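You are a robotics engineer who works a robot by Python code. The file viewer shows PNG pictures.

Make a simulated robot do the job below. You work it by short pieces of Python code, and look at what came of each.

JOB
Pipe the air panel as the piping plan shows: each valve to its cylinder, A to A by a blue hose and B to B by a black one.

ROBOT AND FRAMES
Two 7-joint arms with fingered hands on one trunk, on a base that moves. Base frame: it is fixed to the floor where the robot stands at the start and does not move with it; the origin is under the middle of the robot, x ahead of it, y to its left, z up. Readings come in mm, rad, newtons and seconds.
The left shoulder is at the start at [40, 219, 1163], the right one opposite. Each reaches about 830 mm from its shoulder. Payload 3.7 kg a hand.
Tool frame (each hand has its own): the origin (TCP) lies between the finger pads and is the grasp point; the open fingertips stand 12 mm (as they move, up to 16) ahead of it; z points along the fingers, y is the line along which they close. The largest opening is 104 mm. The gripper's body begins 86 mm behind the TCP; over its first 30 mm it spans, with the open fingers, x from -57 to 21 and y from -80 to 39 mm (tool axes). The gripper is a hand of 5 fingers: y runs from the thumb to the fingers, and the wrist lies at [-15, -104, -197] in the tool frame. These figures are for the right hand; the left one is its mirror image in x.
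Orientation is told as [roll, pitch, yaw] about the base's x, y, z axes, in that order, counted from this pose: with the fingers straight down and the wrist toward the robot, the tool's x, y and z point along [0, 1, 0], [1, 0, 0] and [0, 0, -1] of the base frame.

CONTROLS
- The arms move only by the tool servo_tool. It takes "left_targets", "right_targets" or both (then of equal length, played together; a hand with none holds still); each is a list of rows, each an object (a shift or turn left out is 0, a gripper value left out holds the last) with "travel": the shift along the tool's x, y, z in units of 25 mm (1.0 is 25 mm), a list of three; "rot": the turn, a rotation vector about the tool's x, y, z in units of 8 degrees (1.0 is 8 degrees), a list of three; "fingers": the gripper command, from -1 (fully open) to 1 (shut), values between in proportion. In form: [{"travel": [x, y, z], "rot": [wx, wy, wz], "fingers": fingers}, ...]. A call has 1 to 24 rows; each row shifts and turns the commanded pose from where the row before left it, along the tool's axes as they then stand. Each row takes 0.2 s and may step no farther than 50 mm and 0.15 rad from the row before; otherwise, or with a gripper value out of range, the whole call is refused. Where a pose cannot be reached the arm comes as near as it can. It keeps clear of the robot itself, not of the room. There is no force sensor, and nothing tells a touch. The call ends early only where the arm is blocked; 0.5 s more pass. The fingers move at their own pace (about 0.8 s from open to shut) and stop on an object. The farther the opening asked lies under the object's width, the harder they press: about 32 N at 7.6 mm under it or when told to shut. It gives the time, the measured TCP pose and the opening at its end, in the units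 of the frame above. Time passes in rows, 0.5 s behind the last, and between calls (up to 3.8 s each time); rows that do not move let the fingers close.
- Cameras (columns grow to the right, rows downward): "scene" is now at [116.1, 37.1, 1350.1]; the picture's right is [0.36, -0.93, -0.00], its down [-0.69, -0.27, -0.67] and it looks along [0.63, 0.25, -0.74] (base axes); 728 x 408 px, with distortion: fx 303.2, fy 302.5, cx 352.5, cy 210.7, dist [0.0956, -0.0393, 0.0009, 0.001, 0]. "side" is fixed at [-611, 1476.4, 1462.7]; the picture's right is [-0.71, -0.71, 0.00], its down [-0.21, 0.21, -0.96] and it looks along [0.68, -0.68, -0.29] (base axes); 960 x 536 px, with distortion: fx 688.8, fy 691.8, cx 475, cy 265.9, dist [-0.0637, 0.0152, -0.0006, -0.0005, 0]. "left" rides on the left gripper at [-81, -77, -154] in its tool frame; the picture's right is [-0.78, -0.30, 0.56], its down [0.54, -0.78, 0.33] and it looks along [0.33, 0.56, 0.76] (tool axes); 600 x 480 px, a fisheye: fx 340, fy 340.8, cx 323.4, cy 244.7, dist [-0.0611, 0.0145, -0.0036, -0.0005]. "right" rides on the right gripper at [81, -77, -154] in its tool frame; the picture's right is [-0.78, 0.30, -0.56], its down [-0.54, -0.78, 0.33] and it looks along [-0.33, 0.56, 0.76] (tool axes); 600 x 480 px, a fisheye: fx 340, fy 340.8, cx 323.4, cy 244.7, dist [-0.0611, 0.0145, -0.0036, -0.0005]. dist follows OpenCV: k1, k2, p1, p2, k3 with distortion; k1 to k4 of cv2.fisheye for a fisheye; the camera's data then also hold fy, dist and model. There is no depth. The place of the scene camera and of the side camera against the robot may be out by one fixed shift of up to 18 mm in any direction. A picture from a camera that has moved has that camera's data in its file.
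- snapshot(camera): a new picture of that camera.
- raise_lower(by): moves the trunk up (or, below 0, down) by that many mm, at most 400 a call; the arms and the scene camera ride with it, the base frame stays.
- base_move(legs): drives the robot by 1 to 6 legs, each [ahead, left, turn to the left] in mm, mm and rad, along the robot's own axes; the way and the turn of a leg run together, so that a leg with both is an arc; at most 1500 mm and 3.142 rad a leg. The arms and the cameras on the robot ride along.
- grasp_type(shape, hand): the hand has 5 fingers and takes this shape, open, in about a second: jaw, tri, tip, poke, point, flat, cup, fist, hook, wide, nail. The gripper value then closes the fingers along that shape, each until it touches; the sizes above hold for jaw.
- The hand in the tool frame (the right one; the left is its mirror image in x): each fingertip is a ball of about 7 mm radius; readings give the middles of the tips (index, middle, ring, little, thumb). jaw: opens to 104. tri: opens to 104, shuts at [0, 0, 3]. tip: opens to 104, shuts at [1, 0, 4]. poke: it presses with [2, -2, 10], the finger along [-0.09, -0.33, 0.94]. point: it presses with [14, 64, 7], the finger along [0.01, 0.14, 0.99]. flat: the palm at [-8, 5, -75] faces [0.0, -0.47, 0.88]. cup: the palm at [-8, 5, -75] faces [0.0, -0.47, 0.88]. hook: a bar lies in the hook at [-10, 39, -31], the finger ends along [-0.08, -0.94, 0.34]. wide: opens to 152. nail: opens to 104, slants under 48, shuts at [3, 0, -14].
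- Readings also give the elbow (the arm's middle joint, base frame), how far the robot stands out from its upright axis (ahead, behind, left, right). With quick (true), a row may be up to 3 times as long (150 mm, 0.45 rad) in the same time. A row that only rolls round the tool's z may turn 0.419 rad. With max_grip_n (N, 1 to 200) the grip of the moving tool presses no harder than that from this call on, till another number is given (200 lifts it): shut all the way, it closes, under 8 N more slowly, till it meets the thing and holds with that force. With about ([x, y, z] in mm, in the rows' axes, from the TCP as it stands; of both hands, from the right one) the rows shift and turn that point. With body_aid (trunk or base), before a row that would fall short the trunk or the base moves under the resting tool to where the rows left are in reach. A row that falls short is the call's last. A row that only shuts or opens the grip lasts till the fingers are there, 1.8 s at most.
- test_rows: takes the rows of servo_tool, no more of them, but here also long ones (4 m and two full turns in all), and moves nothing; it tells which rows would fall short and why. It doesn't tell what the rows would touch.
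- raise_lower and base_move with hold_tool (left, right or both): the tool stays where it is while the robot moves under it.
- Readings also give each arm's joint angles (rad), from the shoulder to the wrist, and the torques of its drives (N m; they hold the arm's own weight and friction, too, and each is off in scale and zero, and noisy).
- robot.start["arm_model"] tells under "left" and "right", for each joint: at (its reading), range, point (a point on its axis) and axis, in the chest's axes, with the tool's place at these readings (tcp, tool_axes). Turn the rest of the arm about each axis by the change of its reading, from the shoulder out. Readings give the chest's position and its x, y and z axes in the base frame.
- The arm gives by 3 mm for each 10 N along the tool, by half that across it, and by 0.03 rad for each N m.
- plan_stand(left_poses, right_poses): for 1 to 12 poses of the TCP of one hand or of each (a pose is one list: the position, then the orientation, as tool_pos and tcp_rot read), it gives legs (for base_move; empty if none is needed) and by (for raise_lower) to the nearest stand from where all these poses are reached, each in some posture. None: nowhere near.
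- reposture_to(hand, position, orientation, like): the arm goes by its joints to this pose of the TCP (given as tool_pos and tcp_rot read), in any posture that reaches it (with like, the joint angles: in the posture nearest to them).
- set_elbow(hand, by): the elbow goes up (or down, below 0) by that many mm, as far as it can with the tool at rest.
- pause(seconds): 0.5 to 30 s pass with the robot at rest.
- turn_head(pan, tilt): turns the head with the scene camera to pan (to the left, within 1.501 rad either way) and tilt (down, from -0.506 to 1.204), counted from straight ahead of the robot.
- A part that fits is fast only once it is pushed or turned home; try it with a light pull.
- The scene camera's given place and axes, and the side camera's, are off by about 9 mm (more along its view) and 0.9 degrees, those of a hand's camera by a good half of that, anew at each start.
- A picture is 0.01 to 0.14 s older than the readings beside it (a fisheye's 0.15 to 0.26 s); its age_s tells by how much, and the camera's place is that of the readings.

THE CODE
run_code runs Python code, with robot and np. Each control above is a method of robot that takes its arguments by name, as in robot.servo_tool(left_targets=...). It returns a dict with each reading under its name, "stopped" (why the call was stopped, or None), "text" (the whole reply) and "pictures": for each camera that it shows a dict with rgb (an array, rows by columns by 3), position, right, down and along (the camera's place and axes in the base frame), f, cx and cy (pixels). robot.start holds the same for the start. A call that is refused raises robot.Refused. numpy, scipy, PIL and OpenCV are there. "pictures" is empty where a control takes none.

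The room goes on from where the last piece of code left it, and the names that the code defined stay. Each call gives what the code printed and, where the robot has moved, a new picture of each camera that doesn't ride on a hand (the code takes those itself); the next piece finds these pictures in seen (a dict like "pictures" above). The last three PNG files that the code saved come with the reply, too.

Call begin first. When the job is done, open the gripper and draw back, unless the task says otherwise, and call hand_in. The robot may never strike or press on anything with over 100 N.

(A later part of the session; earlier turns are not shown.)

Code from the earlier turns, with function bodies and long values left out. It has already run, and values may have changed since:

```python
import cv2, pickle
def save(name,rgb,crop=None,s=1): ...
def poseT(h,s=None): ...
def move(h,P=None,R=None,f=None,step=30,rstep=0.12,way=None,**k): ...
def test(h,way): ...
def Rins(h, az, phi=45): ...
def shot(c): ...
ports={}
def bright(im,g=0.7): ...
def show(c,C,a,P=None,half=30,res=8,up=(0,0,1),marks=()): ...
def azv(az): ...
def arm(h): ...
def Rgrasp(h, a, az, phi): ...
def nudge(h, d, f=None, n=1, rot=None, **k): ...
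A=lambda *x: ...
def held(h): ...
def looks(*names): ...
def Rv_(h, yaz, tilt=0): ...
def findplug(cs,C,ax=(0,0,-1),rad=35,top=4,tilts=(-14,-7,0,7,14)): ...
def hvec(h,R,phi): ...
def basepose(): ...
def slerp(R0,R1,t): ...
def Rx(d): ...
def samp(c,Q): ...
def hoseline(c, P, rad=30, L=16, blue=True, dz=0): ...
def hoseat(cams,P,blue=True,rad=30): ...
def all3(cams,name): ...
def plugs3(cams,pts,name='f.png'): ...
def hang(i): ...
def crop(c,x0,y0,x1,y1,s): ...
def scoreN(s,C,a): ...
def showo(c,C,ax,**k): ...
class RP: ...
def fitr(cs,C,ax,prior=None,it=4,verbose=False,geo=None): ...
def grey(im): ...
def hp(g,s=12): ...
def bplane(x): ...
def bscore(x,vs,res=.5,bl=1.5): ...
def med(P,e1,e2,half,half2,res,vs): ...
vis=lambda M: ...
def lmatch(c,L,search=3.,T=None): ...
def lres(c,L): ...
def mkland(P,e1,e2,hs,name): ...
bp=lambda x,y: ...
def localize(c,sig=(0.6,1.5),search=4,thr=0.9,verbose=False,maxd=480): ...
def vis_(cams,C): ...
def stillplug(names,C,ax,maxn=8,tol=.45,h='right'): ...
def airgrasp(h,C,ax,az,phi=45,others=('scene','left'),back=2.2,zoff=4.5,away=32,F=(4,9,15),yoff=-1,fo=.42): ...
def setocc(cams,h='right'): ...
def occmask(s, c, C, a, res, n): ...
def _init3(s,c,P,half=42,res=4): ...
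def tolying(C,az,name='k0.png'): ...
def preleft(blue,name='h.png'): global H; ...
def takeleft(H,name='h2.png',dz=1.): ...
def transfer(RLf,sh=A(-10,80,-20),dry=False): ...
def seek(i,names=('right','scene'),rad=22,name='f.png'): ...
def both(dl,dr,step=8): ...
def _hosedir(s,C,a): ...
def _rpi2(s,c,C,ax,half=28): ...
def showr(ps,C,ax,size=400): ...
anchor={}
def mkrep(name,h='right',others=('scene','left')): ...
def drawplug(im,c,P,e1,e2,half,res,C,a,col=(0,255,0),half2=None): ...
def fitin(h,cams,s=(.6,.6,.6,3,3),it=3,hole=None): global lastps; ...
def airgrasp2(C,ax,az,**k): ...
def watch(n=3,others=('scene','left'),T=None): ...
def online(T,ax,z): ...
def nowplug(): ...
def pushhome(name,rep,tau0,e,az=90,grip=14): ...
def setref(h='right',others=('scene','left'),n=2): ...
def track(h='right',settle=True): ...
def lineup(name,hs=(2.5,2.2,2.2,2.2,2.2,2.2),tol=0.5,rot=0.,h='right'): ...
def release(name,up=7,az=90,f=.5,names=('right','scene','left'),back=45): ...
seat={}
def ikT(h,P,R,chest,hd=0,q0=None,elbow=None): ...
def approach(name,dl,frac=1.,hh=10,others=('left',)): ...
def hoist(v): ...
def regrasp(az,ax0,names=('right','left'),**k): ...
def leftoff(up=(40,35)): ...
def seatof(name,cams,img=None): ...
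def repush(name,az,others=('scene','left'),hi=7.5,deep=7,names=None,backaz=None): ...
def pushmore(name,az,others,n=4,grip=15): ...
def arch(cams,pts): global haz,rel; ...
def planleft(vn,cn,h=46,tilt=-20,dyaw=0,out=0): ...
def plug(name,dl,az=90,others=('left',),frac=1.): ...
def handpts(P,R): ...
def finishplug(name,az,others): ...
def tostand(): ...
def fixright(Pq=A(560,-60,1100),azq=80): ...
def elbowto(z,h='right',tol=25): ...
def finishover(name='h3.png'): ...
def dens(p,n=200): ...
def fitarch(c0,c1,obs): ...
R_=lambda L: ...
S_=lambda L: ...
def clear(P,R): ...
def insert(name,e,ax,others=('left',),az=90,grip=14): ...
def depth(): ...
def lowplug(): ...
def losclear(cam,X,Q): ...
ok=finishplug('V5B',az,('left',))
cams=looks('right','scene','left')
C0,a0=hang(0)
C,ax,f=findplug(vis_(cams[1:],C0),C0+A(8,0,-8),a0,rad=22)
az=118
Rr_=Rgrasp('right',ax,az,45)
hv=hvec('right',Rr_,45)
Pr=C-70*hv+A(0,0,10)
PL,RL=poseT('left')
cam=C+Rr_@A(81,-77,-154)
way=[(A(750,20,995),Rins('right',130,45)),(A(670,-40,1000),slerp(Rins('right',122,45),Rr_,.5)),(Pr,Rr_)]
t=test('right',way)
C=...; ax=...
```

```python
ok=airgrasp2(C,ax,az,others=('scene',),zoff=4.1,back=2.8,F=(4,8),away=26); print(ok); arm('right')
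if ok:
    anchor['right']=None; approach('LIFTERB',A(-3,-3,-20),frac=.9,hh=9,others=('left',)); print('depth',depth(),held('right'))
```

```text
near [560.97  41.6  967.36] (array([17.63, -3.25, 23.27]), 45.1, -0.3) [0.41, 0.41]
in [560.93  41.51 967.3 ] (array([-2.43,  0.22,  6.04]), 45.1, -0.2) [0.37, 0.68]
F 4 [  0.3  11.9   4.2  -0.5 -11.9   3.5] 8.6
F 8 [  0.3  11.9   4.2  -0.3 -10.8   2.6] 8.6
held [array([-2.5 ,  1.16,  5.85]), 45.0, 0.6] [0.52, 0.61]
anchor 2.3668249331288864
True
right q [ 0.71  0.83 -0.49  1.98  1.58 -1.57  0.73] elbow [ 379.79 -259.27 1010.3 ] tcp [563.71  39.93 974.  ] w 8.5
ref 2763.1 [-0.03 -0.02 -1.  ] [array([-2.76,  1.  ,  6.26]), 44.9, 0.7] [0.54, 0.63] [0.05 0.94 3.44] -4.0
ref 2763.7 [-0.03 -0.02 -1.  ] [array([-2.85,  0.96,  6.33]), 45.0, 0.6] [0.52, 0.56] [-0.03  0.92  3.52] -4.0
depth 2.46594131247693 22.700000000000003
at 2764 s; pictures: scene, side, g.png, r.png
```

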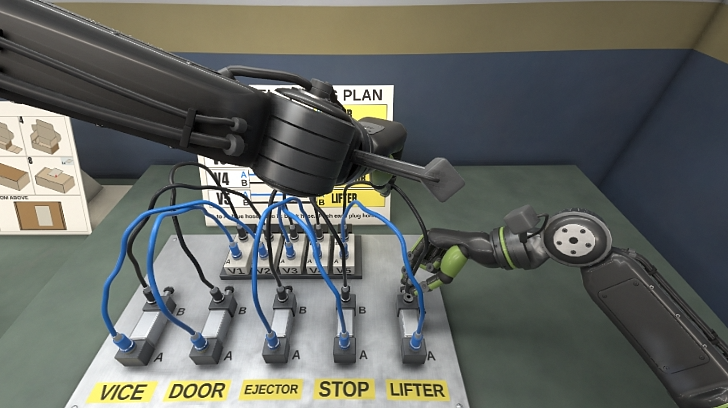

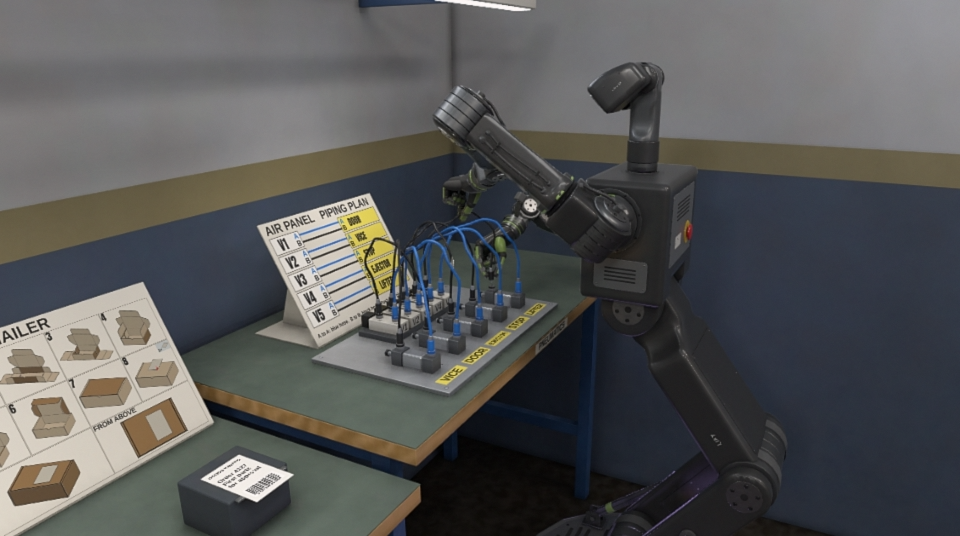

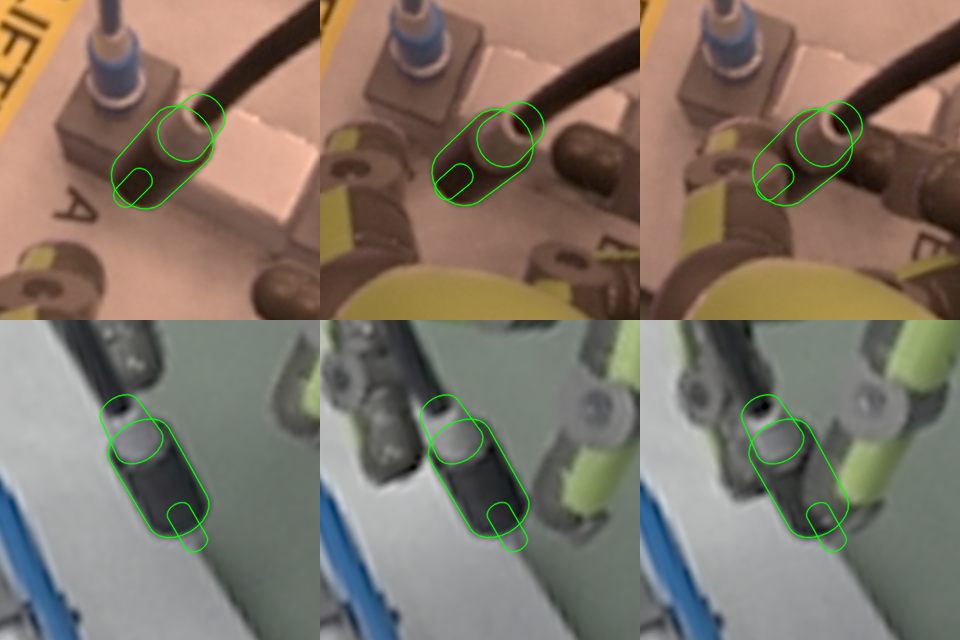

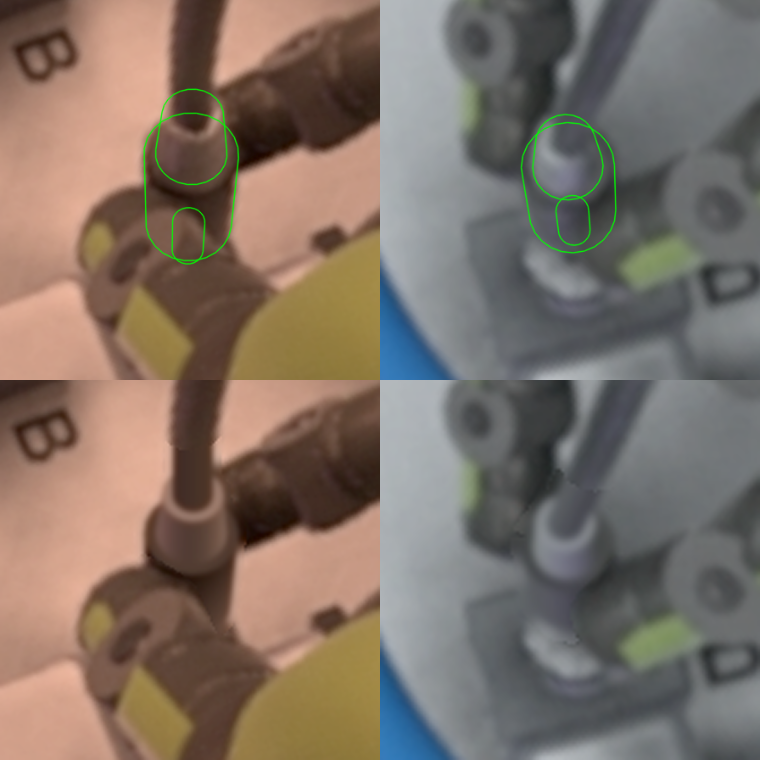

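```python
ok=finishplug('LIFTERB',az,('left',)); print(ok)
```

```text
start [-0.03 -0.02 -1.  ] [array([-2.82,  0.98,  6.31]), 45.0, 0.7] [0.5] [1.23 0.86 6.63]
2764.7 [-0.03 -0.03 -1.  ] [45.3, 0.4] [0.48] off line [ 0.86 -0.89  3.79]
2765.7 [-0.03 -0.03 -1.  ] [45.3, 0.3] [0.47] off line [-1.16  0.21  2.47]
2766.7 [-0.03 -0.03 -1.  ] [45.4, 0.4] [0.48] off line [-0.2   0.32  2.28]
a by hand [ 0.05  0.35 -2.77] seen [ 0.26  0.21 -2.51] ax [-0.03 -0.06 -1.  ] [array([-2.43,  1.42,  6.3 ]), 46.9, -0.4] F [-1.03 -0.56 -2.62] [  0.3  11.9   4.2   0.9 -11.1   2.7]
p0 by hand [-0.05 -1.53 -5.14] seen [ 0.04 -0.01 -5.15] ax [-0.02  0.01 -1.  ] [array([-2.26,  1.06,  6.31]), 44.1, 1.8] F [-1.34 -1.36 -6.71] [  0.9  11.1   3.4   0.3 -10.6   2.9]
p1 by hand [-0.14  1.05 -8.29] seen [ 0.38 -0.33 -6.32] ax [ 0.03 -0.05 -1.  ] [array([-0.96,  0.47,  4.91]), 48.1, 2.7] F [ -1.86  -1.26 -13.43] [  0.9  10.    3.    2.3 -10.9   2.7]
p2 by hand [  0.64  -1.04 -10.7 ] seen [ -0.19  -0.25 -10.97] ax [-0.01 -0.02 -1.  ] [array([-0.92,  0.7 ,  5.28]), 45.8, 1.0] F [ -0.83  -0.32 -14.39] [  0.9  10.9   2.9   2.3 -10.9   2.7]
p3 by hand [  0.23  -0.41 -13.84] seen [ -0.17  -0.22 -10.79] ax [-0.01 -0.03 -1.  ] [array([1.49, 0.36, 3.4 ]), 45.9, 0.9] F [ -0.24   0.16 -16.05] [  0.9  10.9   2.9   2.3 -10.9   2.7]
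True
at 2774 s; pictures: scene, side, l.png, p.png
```

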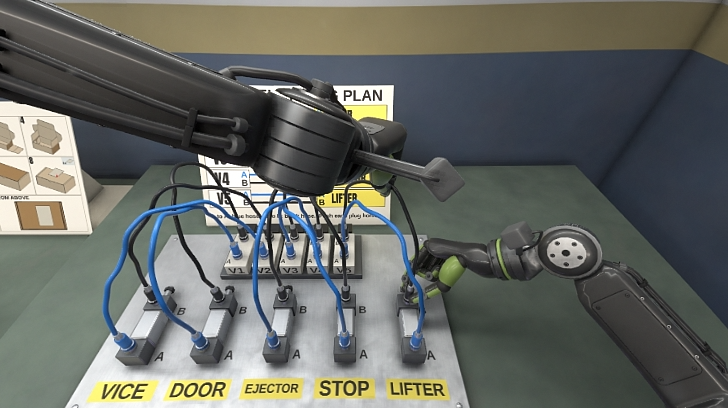

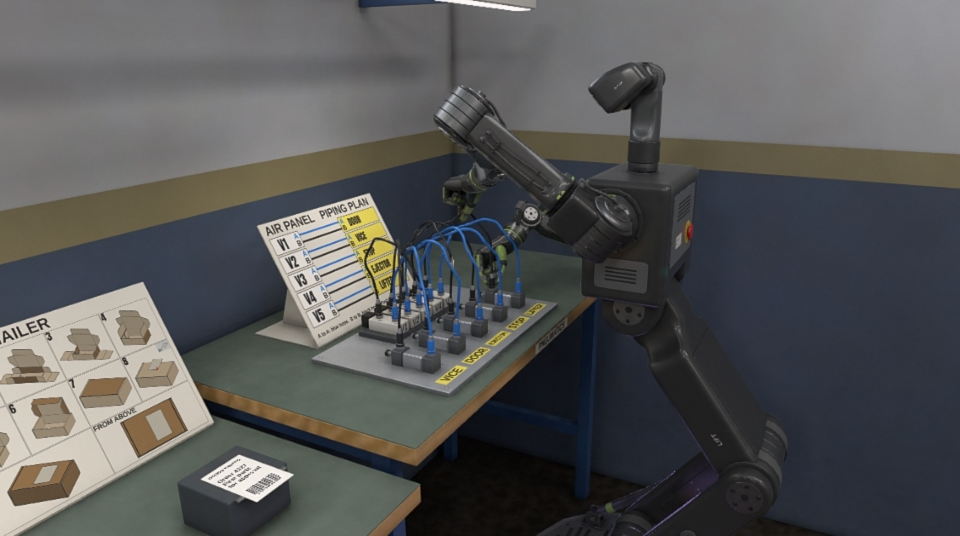

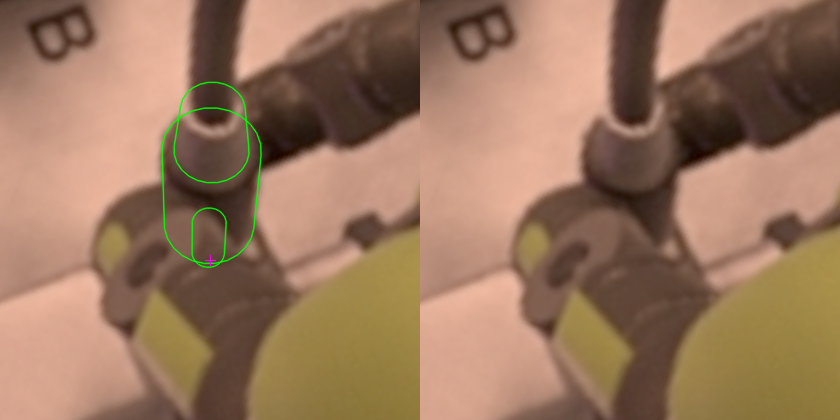

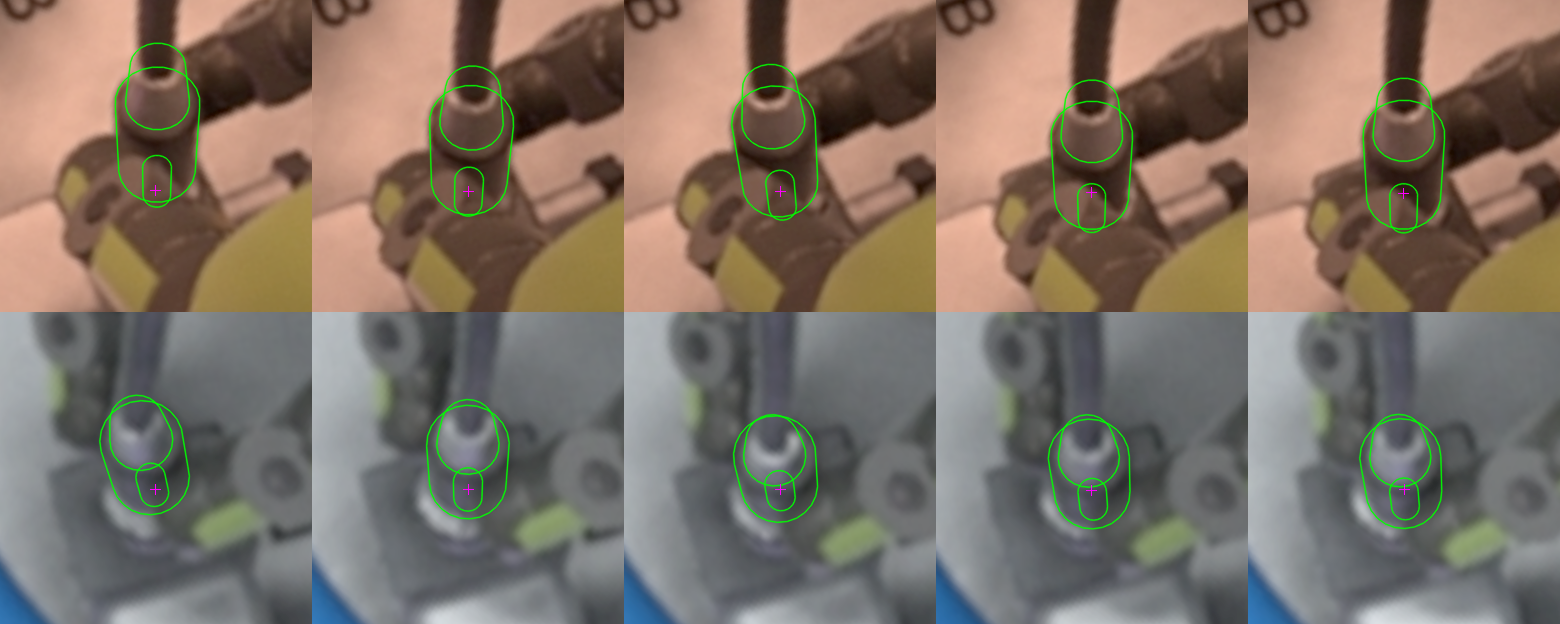

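```python
cams=release('LIFTERB',up=4.5,az=az,names=('right','left'))
nudge('right',-50*azv(az)+A(0,0,45),n=4)
leftoff((45,40)); arm('left')
cams=looks('left','right','scene'); all3(cams,'a.png')
for n in ('V5A','V5B','LIFTERA','LIFTERB'): seatof(n,cams[:2])
```

```text
LIFTERB seated [-0.18 -0.09 10.12] [-0.   -0.01 -1.  ] [0.44, 0.66]
left q [ 2.44  0.28 -1.99  1.87  1.31 -0.81  1.42] elbow [ 428.63  479.53 1396.1 ] tcp [ 668.38  123.38 1176.8 ] w 24.0
V5A seated [-0.23 -0.79 10.66] [ 0.03 -0.04 -1.  ] [0.78, 0.53] ['left', 'right']
V5B seated [-0.14 -0.23 11.07] [-0.   -0.02 -1.  ] [0.52, 0.58] ['left', 'right']
LIFTERA seated [-0.52  1.04  9.24] [-0.01  0.01 -1.  ] [0.46, 0.43] ['left', 'right']
LIFTERB seated [-0.09  0.73  9.2 ] [ 0.01  0.01 -1.  ] [0.72, 0.43] ['left', 'right']
at 2785 s; pictures: scene, side, s.png, a.png
```

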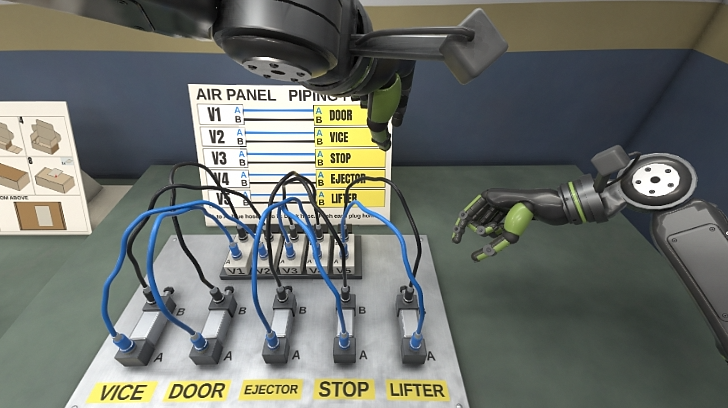

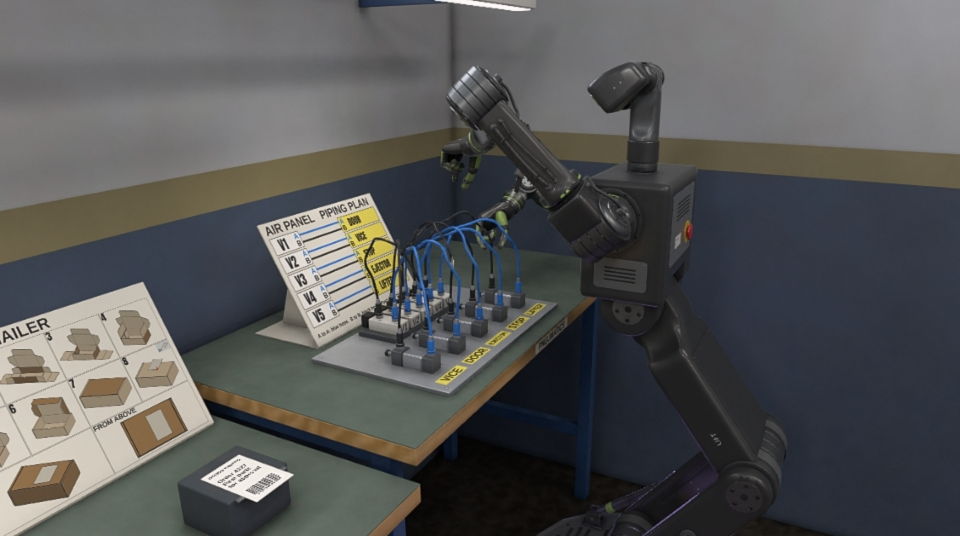

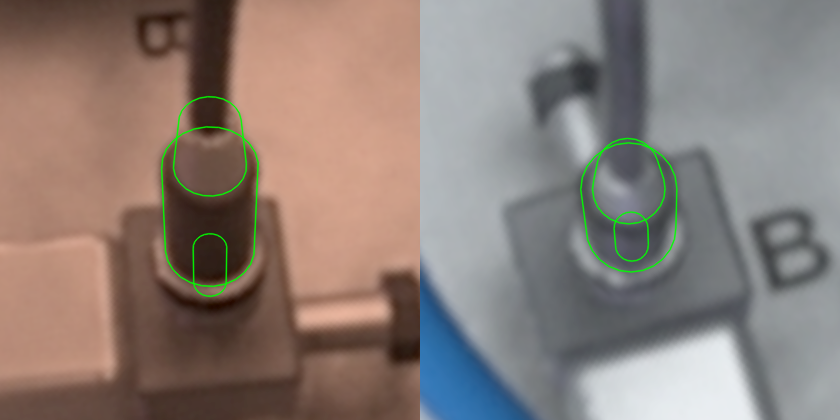

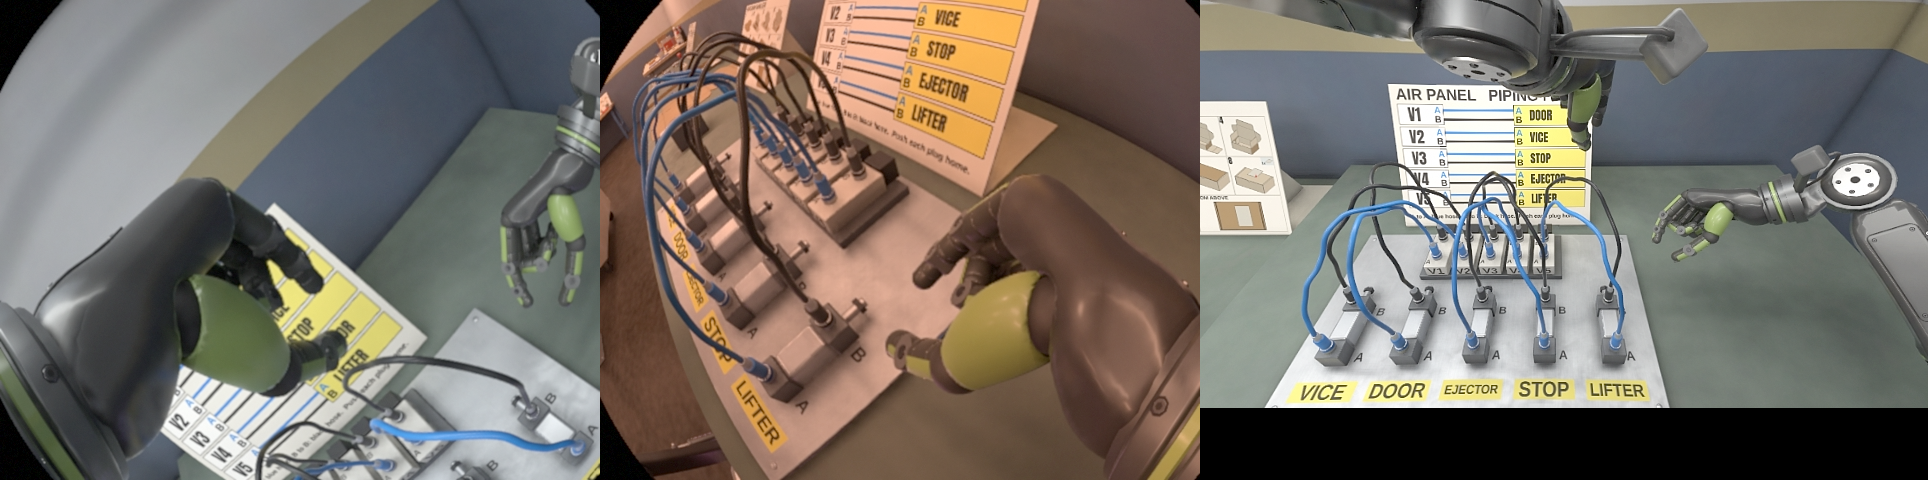

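```python
nudge('left',A(0,0,80),n=5)
move('left',A(620,300,1270),Rv_('left',-50,-20),step=20); arm('left')
move('right',A(600,-90,1030),Rins('right',110,45))
Rl=Rins('left',-60,60)
way=[(A(600,480,1260),slerp(poseT('left')[1],Rl,.5)),(A(590,620,1150),Rl),(A(600,590,1000),Rl)]
print(test('left',way)[:400]); q=None
for w in way:
    q,e,el=ikT('left',*w,basepose()[0],q0=q); print(q,e,el,'wrist',w[0]+w[1]@A(15,-104,-197),'cam',w[0]+w[1]@A(-81,-77,-154))
print(seat)
```

```text
left q [ 2.36  0.96 -1.69  1.87  2.05 -0.94  0.14] elbow [ 364.65  656.05 1305.6 ] tcp [ 620.73  300.34 1267.9 ] w 24.1
miss right [-3.74 -1.62  0.9 ] 0.1
every row is in reach
left fingertips at the last pose, as now bent (base frame): [[415.0, 750.0, 999.0], [364.0, 767.0, 1017.0], [350.0, 774.0, 1006.0], [341.0, 782.0, 1000.0], [387.0, 722.0, 999.0]]
[ 1.29  1.46 -0.53  1.93  1.92 -1.13  0.57] 0.0 [ 269.43  720.44 1170.  ] wrist [ 462.54  619.63 1367.04] cam [ 469.82  514.77 1394.35]
[ 1.78  1.93 -1.48  1.95  2.01 -0.77  0.82] 0.0 [ 130.56  710.72 1148.32] wrist [ 410.88  722.25 1235.51] cam [ 476.88  661.93 1297.15]
[ 1.69  1.91 -1.93  2.02  2.13 -0.27  0.47] 0.0 [ 134.57  711.89 1148.56] wrist [ 420.88  692.25 1085.51] cam [ 486.88  631.93 1147.15]
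{'V2B': (array([-0.01,  0.02, 10.24]), array([-0.01, -0.  , -1.  ])), 'VICEB': (array([-0.19, -0.19, 10.51]), array([-0.01, -0.  , -1.  ])), 'V2A': (array([0.2 , 0.11, 9.77]), array([ 0.  , -0.01, -1.  ])), 'VICEA': (array([-0.33, -0.14, 11.07]), array([ 0.01,  0.  , -1.  ])), 'V3A': (array([-0.03, -0.06, 10.32]), array([ 0.  , -0.01, -1.  ])), 'STOPA': (array([ 0.18, -0.02, 10.04]), array([-0.  , -0.01, -1.  ])), 'V3B': (array([ 0.09,  0.2 , 10.01]), array([ 0.  , -0.02, -1.  ])), 'STOPB': (array([-0.29,  0.13, 10.44]), array([ 0.01, -0.01, -1.  ])), 'V4B': (array([-0.  , -0.02, 10.17]), array([-0.01, -0.01, -1.  ])), 'EJECTORB': (array([-0.33,  0.1 , 10.49]), array([-0.02,  0.  , -1.  ])), 'V4A': (array([-0.13, -0.1 , 10.46]), array([ 0.  , -0.01, -1.  ])), 'EJECTORA': (array([ 0.31,  0.16, 10.49]), array([-0.02, -0.  , -1.  ])), 'V5A': (array([-0.23, -0.79, 10.66]), array([ 0.03, -0.04, -1.  ])), 'LIFTERA': (array([-0.52,  1.04,  9.24]), array([-0.01,  0.01, -1.  ])), 'V5B': (array([-0.14, -0.23, 11.07]), array([-0.  , -0.02, -1.  ])), 'LIFTERB': (array([-0.09,  0.73,  9.2 ]), array([ 0.01,  0.01, -1.  ]))}
at 2791 s; pictures: scene, side
```

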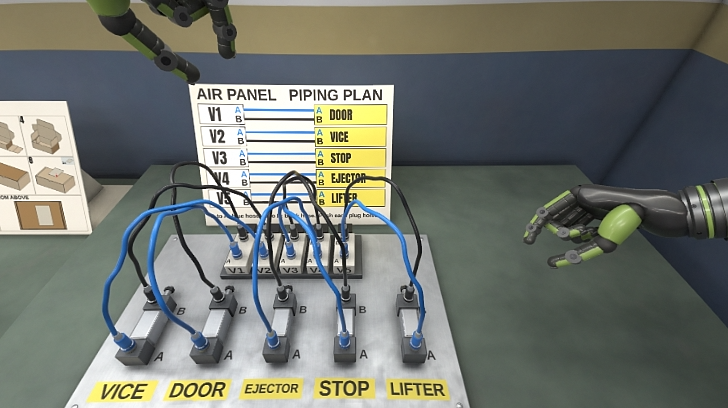

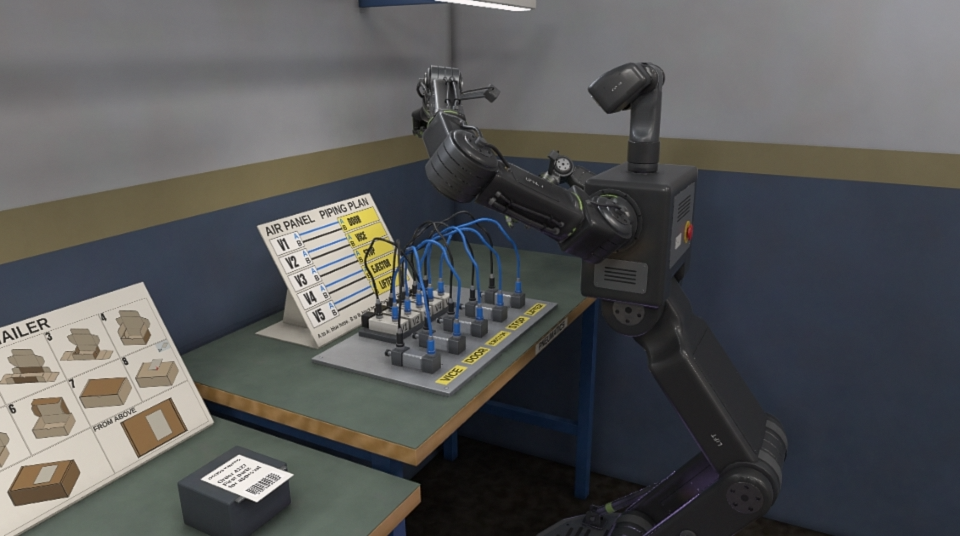

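```python
Rl=Rins('left',-80,80)
way=[(A(670,500,1260),slerp(poseT('left')[1],Rl,.5)),(A(715,600,1170),Rl),(A(720,580,1040),Rl),(A(720,545,985),Rl)]
t=test('left',way); print(t[:200]); q=None
for w in way:
    q,e,el=ikT('left',*w,basepose()[0],q0=q); print(q,e,el,'wrist',w[0]+w[1]@A(15,-104,-197),'cam',w[0]+w[1]@A(-81,-77,-154))
if t.startswith('every'):
    move('left',way=way[:3],step=20,rstep=.1); arm('left')
    cams=looks('left','right','scene'); all3(cams,'a.png')
```

```text
every row is in reach
left fingertips at the last pose, as now bent (base frame): [[546.0, 736.0, 985.0], [503.0, 772.0, 985.0], [494.0, 780.0, 970.0], [489.0, 787.0, 960.0], [510.0, 719.0, 984.0]]
[ 1.58  1.27 -0.97  1.47  2.24 -1.16  0.13] 0.0 [ 330.39  704.37 1178.98] wrist [ 570.46  680.16 1346.51] cam [ 556.35  581.29 1389.16]
[ 0.7   1.19 -0.22  1.27  2.28 -1.08  0.43] 0.0 [ 313.82  699.79 1086.82] wrist [ 578.44  775.57 1189.44] cam [ 615.28  722.13 1276.51]
[ 0.41  0.84  0.18  1.27  1.95 -1.18  0.31] 0.0 [322.58 644.85 982.15] wrist [ 583.44  755.57 1059.44] cam [ 620.28  702.13 1146.51]
[ 0.35  0.64  0.3   1.32  1.77 -1.21  0.27] 0.0 [324.25 600.3  936.39] wrist [ 583.44  720.57 1004.44] cam [ 620.28  667.13 1091.51]
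left q [ 0.67  1.31 -0.76  1.31  2.88 -0.81 -0.13] elbow [ 293.63  714.16 1100.9 ] tcp [ 717.71  579.9  1039.4 ] w 24.1
at 2798 s; pictures: scene, side, a.png
```

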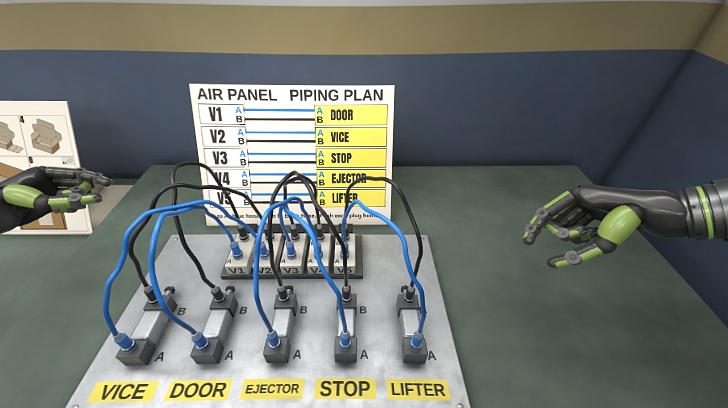

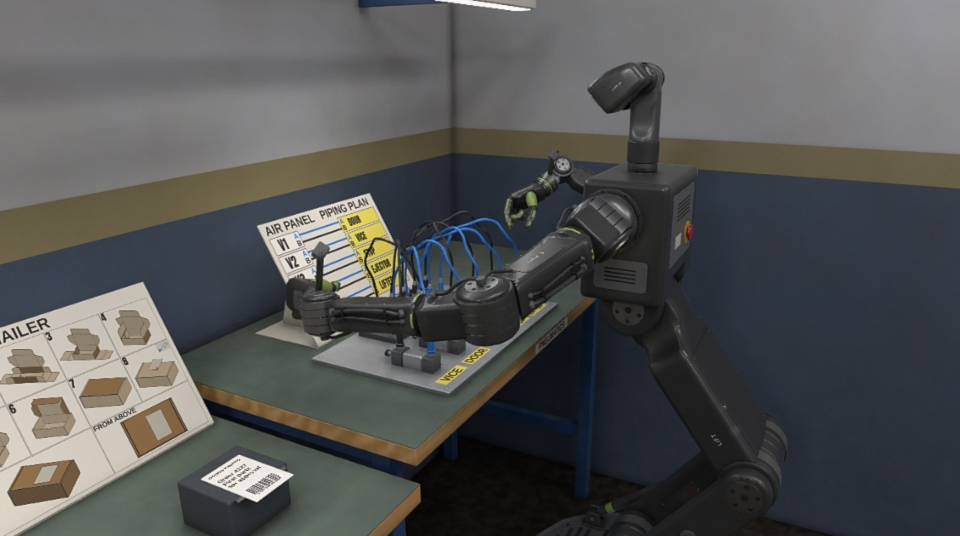

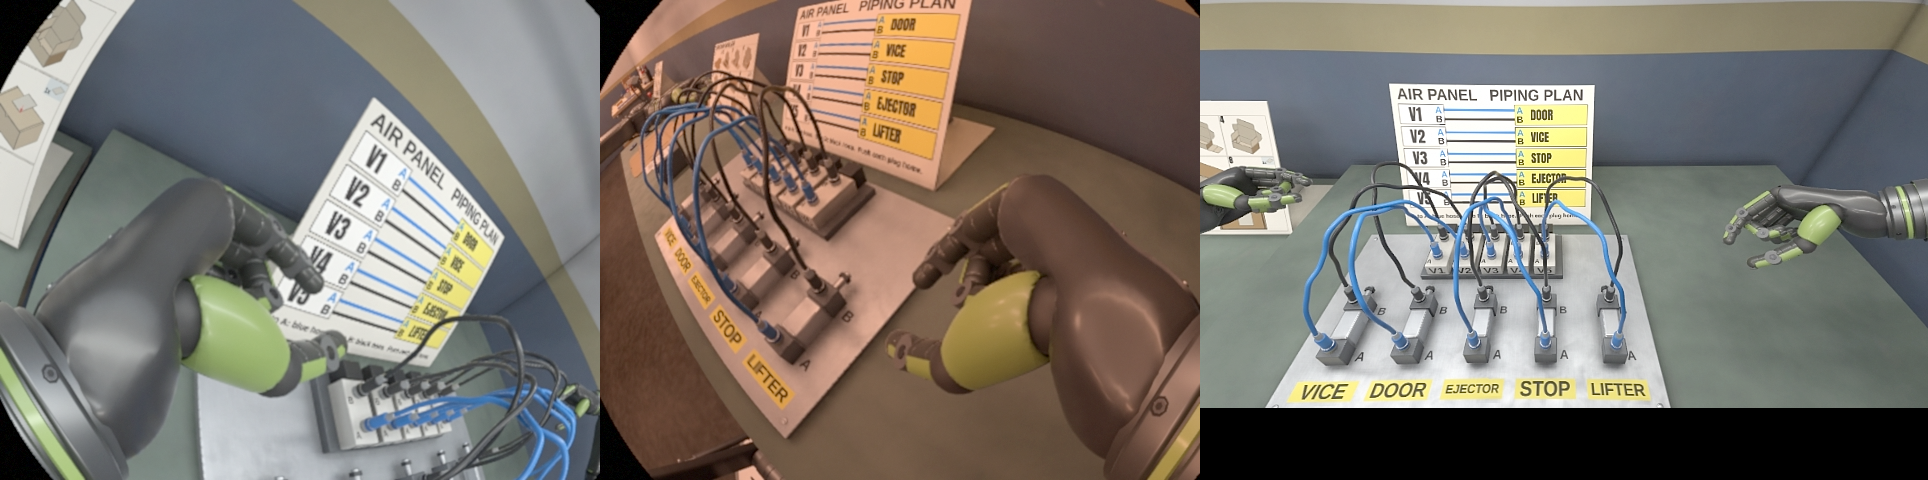

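```python
move('left',*way[3],step=15); arm('left')
camsL=looks('left','right','scene')
def audit(names,c,fn,half=24,res=8,cols=5):
    ims=[]; setocc([c])
    for n in names:
        T=ports[n]; C0=T+A(0,0,10.3)
        if not vis_([c],C0): ims.append(np.zeros((2*half*res,2*half*res,3),np.uint8)); continue
        try:
            C,ax,f,ps=fitr([c],C0,A(0,0,-1),prior=lambda Cc,a:np.r_[(Cc-T)[:2]/.03,np.degrees(a[:2])/.05]); h=C[2]-T[2]
        except Exception as e: h=np.nan; f=None
        im=np.ascontiguousarray(show(c,C0,A(0,0,-1),half=half,res=res)); cv2.putText(im,'%s %.1f'%(n,h),(5,22),cv2.FONT_HERSHEY_SIMPLEX,.7,(255,255,0),2); ims.append(im); print(n,c['name'],round(h,1),f)
    while len(ims)%cols: ims.append(np.zeros_like(ims[0]))
    save(fn,np.vstack([np.hstack(ims[i:i+cols]) for i in range(0,len(ims),cols)]))
VN=['V%d%s'%(i,s) for s in 'BA' for i in range(1,6)]; CN=[c+s for s in 'BA' for c in ('VICE','DOOR','EJECTOR','STOP','LIFTER')]
audit(VN,camsL[0],'v.png'); save('a.png',cv2.resize(bright(camsL[0]['rgb']),None,fx=2,fy=2,interpolation=cv2.INTER_CUBIC))
```

```text
left q [ 0.37  1.12 -0.4   1.34  2.63 -0.78 -0.1 ] elbow [ 292.8   692.97 1040.5 ] tcp [720.34 544.06 985.6 ] w 24.1
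Traceback (most recent call last):
  File "code342", line 15, in <module>
    audit(VN,camsL[0],'v.png'); save('a.png',cv2.resize(bright(camsL[0]['rgb']),None,fx=2,fy=2,interpolation=cv2.INTER_CUBIC))
    ~~~~~^^^^^^^^^^^^^^^^^^^^^
  File "code342", line 4, in audit
    ims=[]; setocc([c])
            ~~~~~~^^^^^
  File "code145", line 2, in setocc
    own=[c for c in cams if c['name']==h][0]; P,R=cam2tool(own); F=np.array(state[h+'_fingertips'])
        ~~~~~~~~~~~~~~~~~~~~~~~~~~~~~~~~~^^^
IndexError: list index out of range
at 2800 s; pictures: scene, side
```

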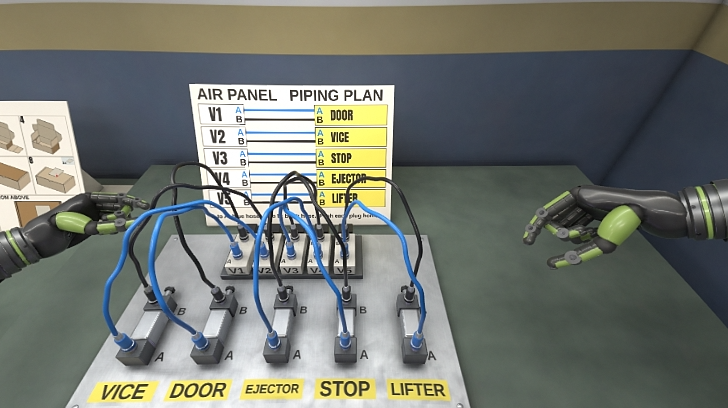

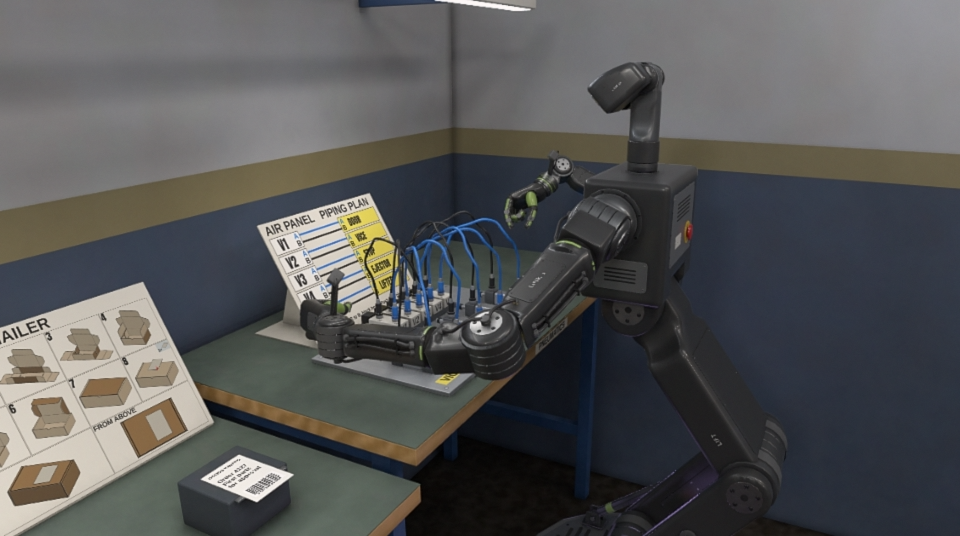

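```python
def audit(names,c,fn,half=24,res=8,cols=5):
    ims=[]
    for n in names:
        T=ports[n]; C0=T+A(0,0,10.3)
        if not vis_([c],C0): ims.append(np.zeros((2*half*res,2*half*res,3),np.uint8)); continue
        try:
            C,ax,f,ps=fitr([c],C0,A(0,0,-1),prior=lambda Cc,a:np.r_[(Cc-T)[:2]/.03,np.degrees(a[:2])/.05]); h=C[2]-T[2]
        except Exception as e: h=np.nan; f=str(e)
        im=np.ascontiguousarray(show(c,C0,A(0,0,-1),half=half,res=res)); cv2.putText(im,'%s %.1f'%(n,h),(5,22),cv2.FONT_HERSHEY_SIMPLEX,.7,(255,255,0),2); ims.append(im); print(n,c['name'],round(h,1),f)
    while len(ims)%cols: ims.append(np.zeros_like(ims[0]))
    save(fn,np.vstack([np.hstack(ims[i:i+cols]) for i in range(0,len(ims),cols)]))
setocc(camsL)
audit(VN,camsL[0],'v.png'); save('a.png',cv2.resize(bright(camsL[0]['rgb']),None,fx=2,fy=2,interpolation=cv2.INTER_CUBIC))
```

```text
V1B left 12.0 [0.8]
V2B left 11.1 [0.51]
V3B left 11.1 [0.43]
V4B left 10.3 [0.6]
V5B left 10.3 [0.57]
V1A left 10.5 [0.69]
V2A left 10.2 [1.24]
V3A left 9.6 [0.81]
V4A left 9.8 [0.66]
V5A left 9.9 [0.7]
at 2800 s; pictures: v.png, a.png
```

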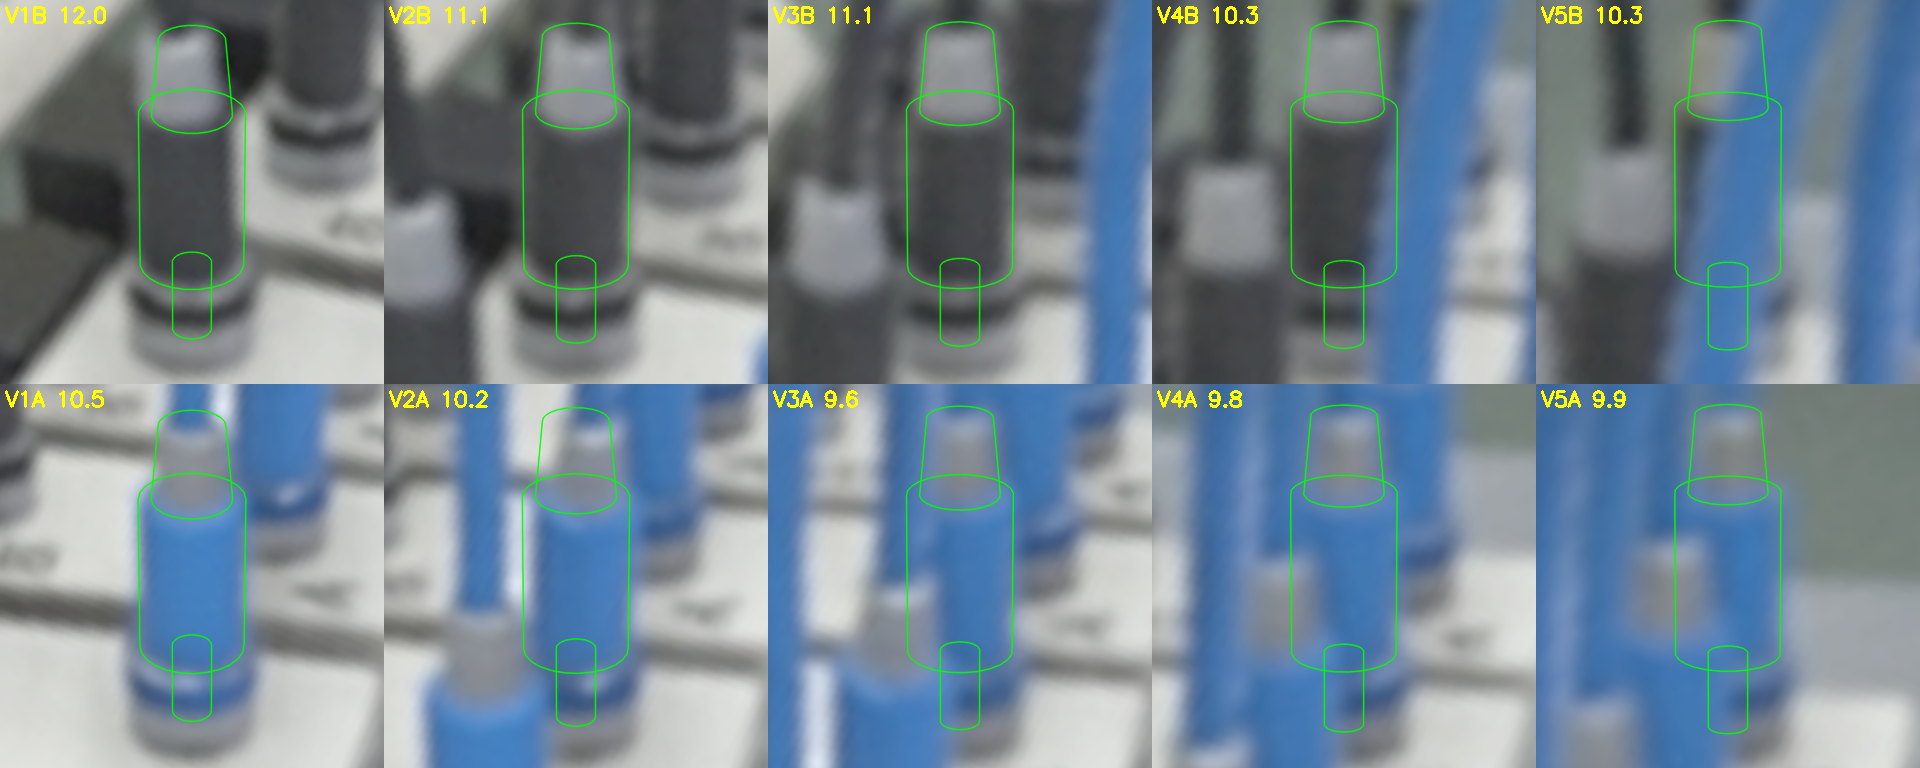

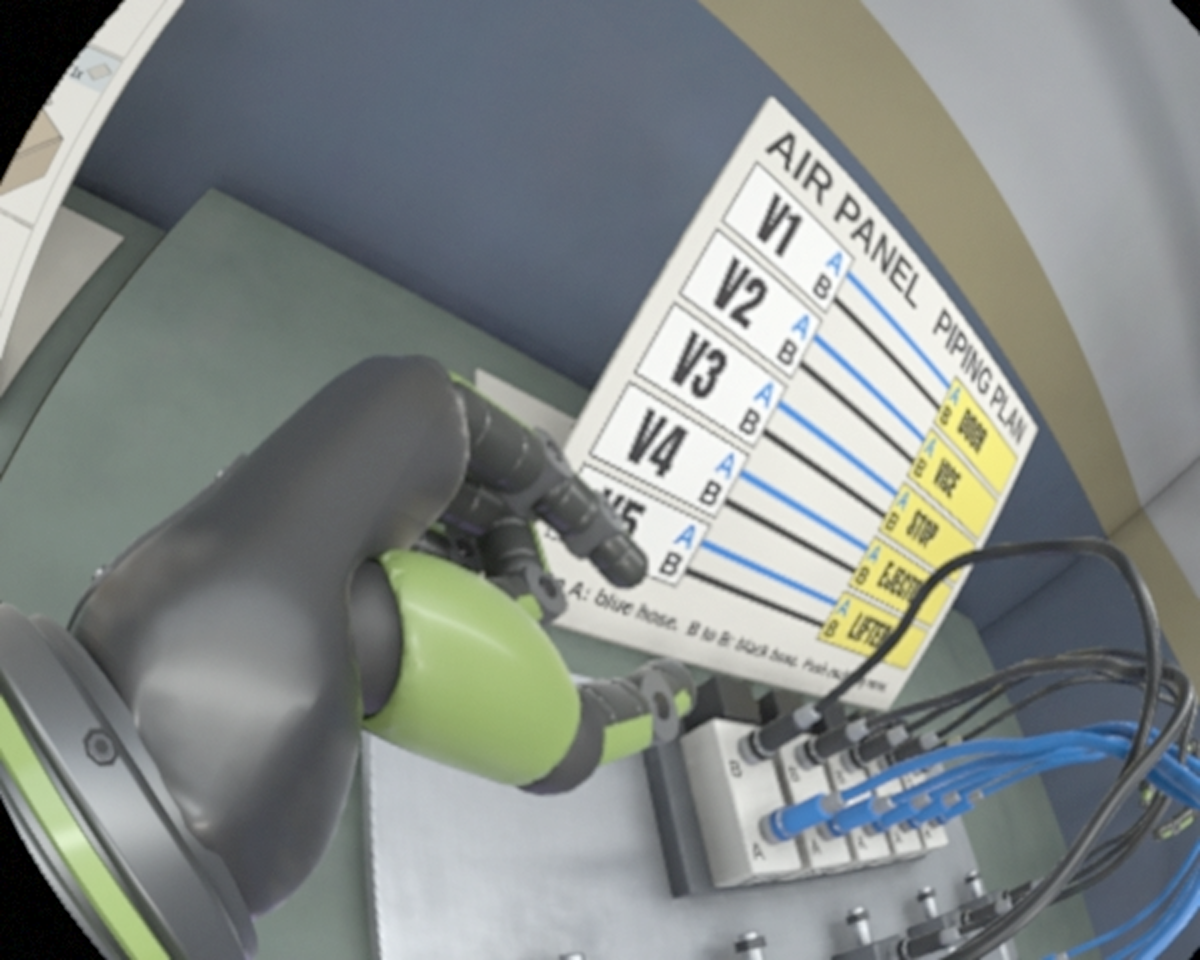

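```python
save('a.png',crop(camsL[2],90,140,330,360,6))
save('b.png',crop(camsL[0],380,250,600,480,5))
c=shot('side'); save('c.png',crop(c,330,190,530,340,7))
```

```text
at 2800 s; pictures: a.png, b.png, c.png
```

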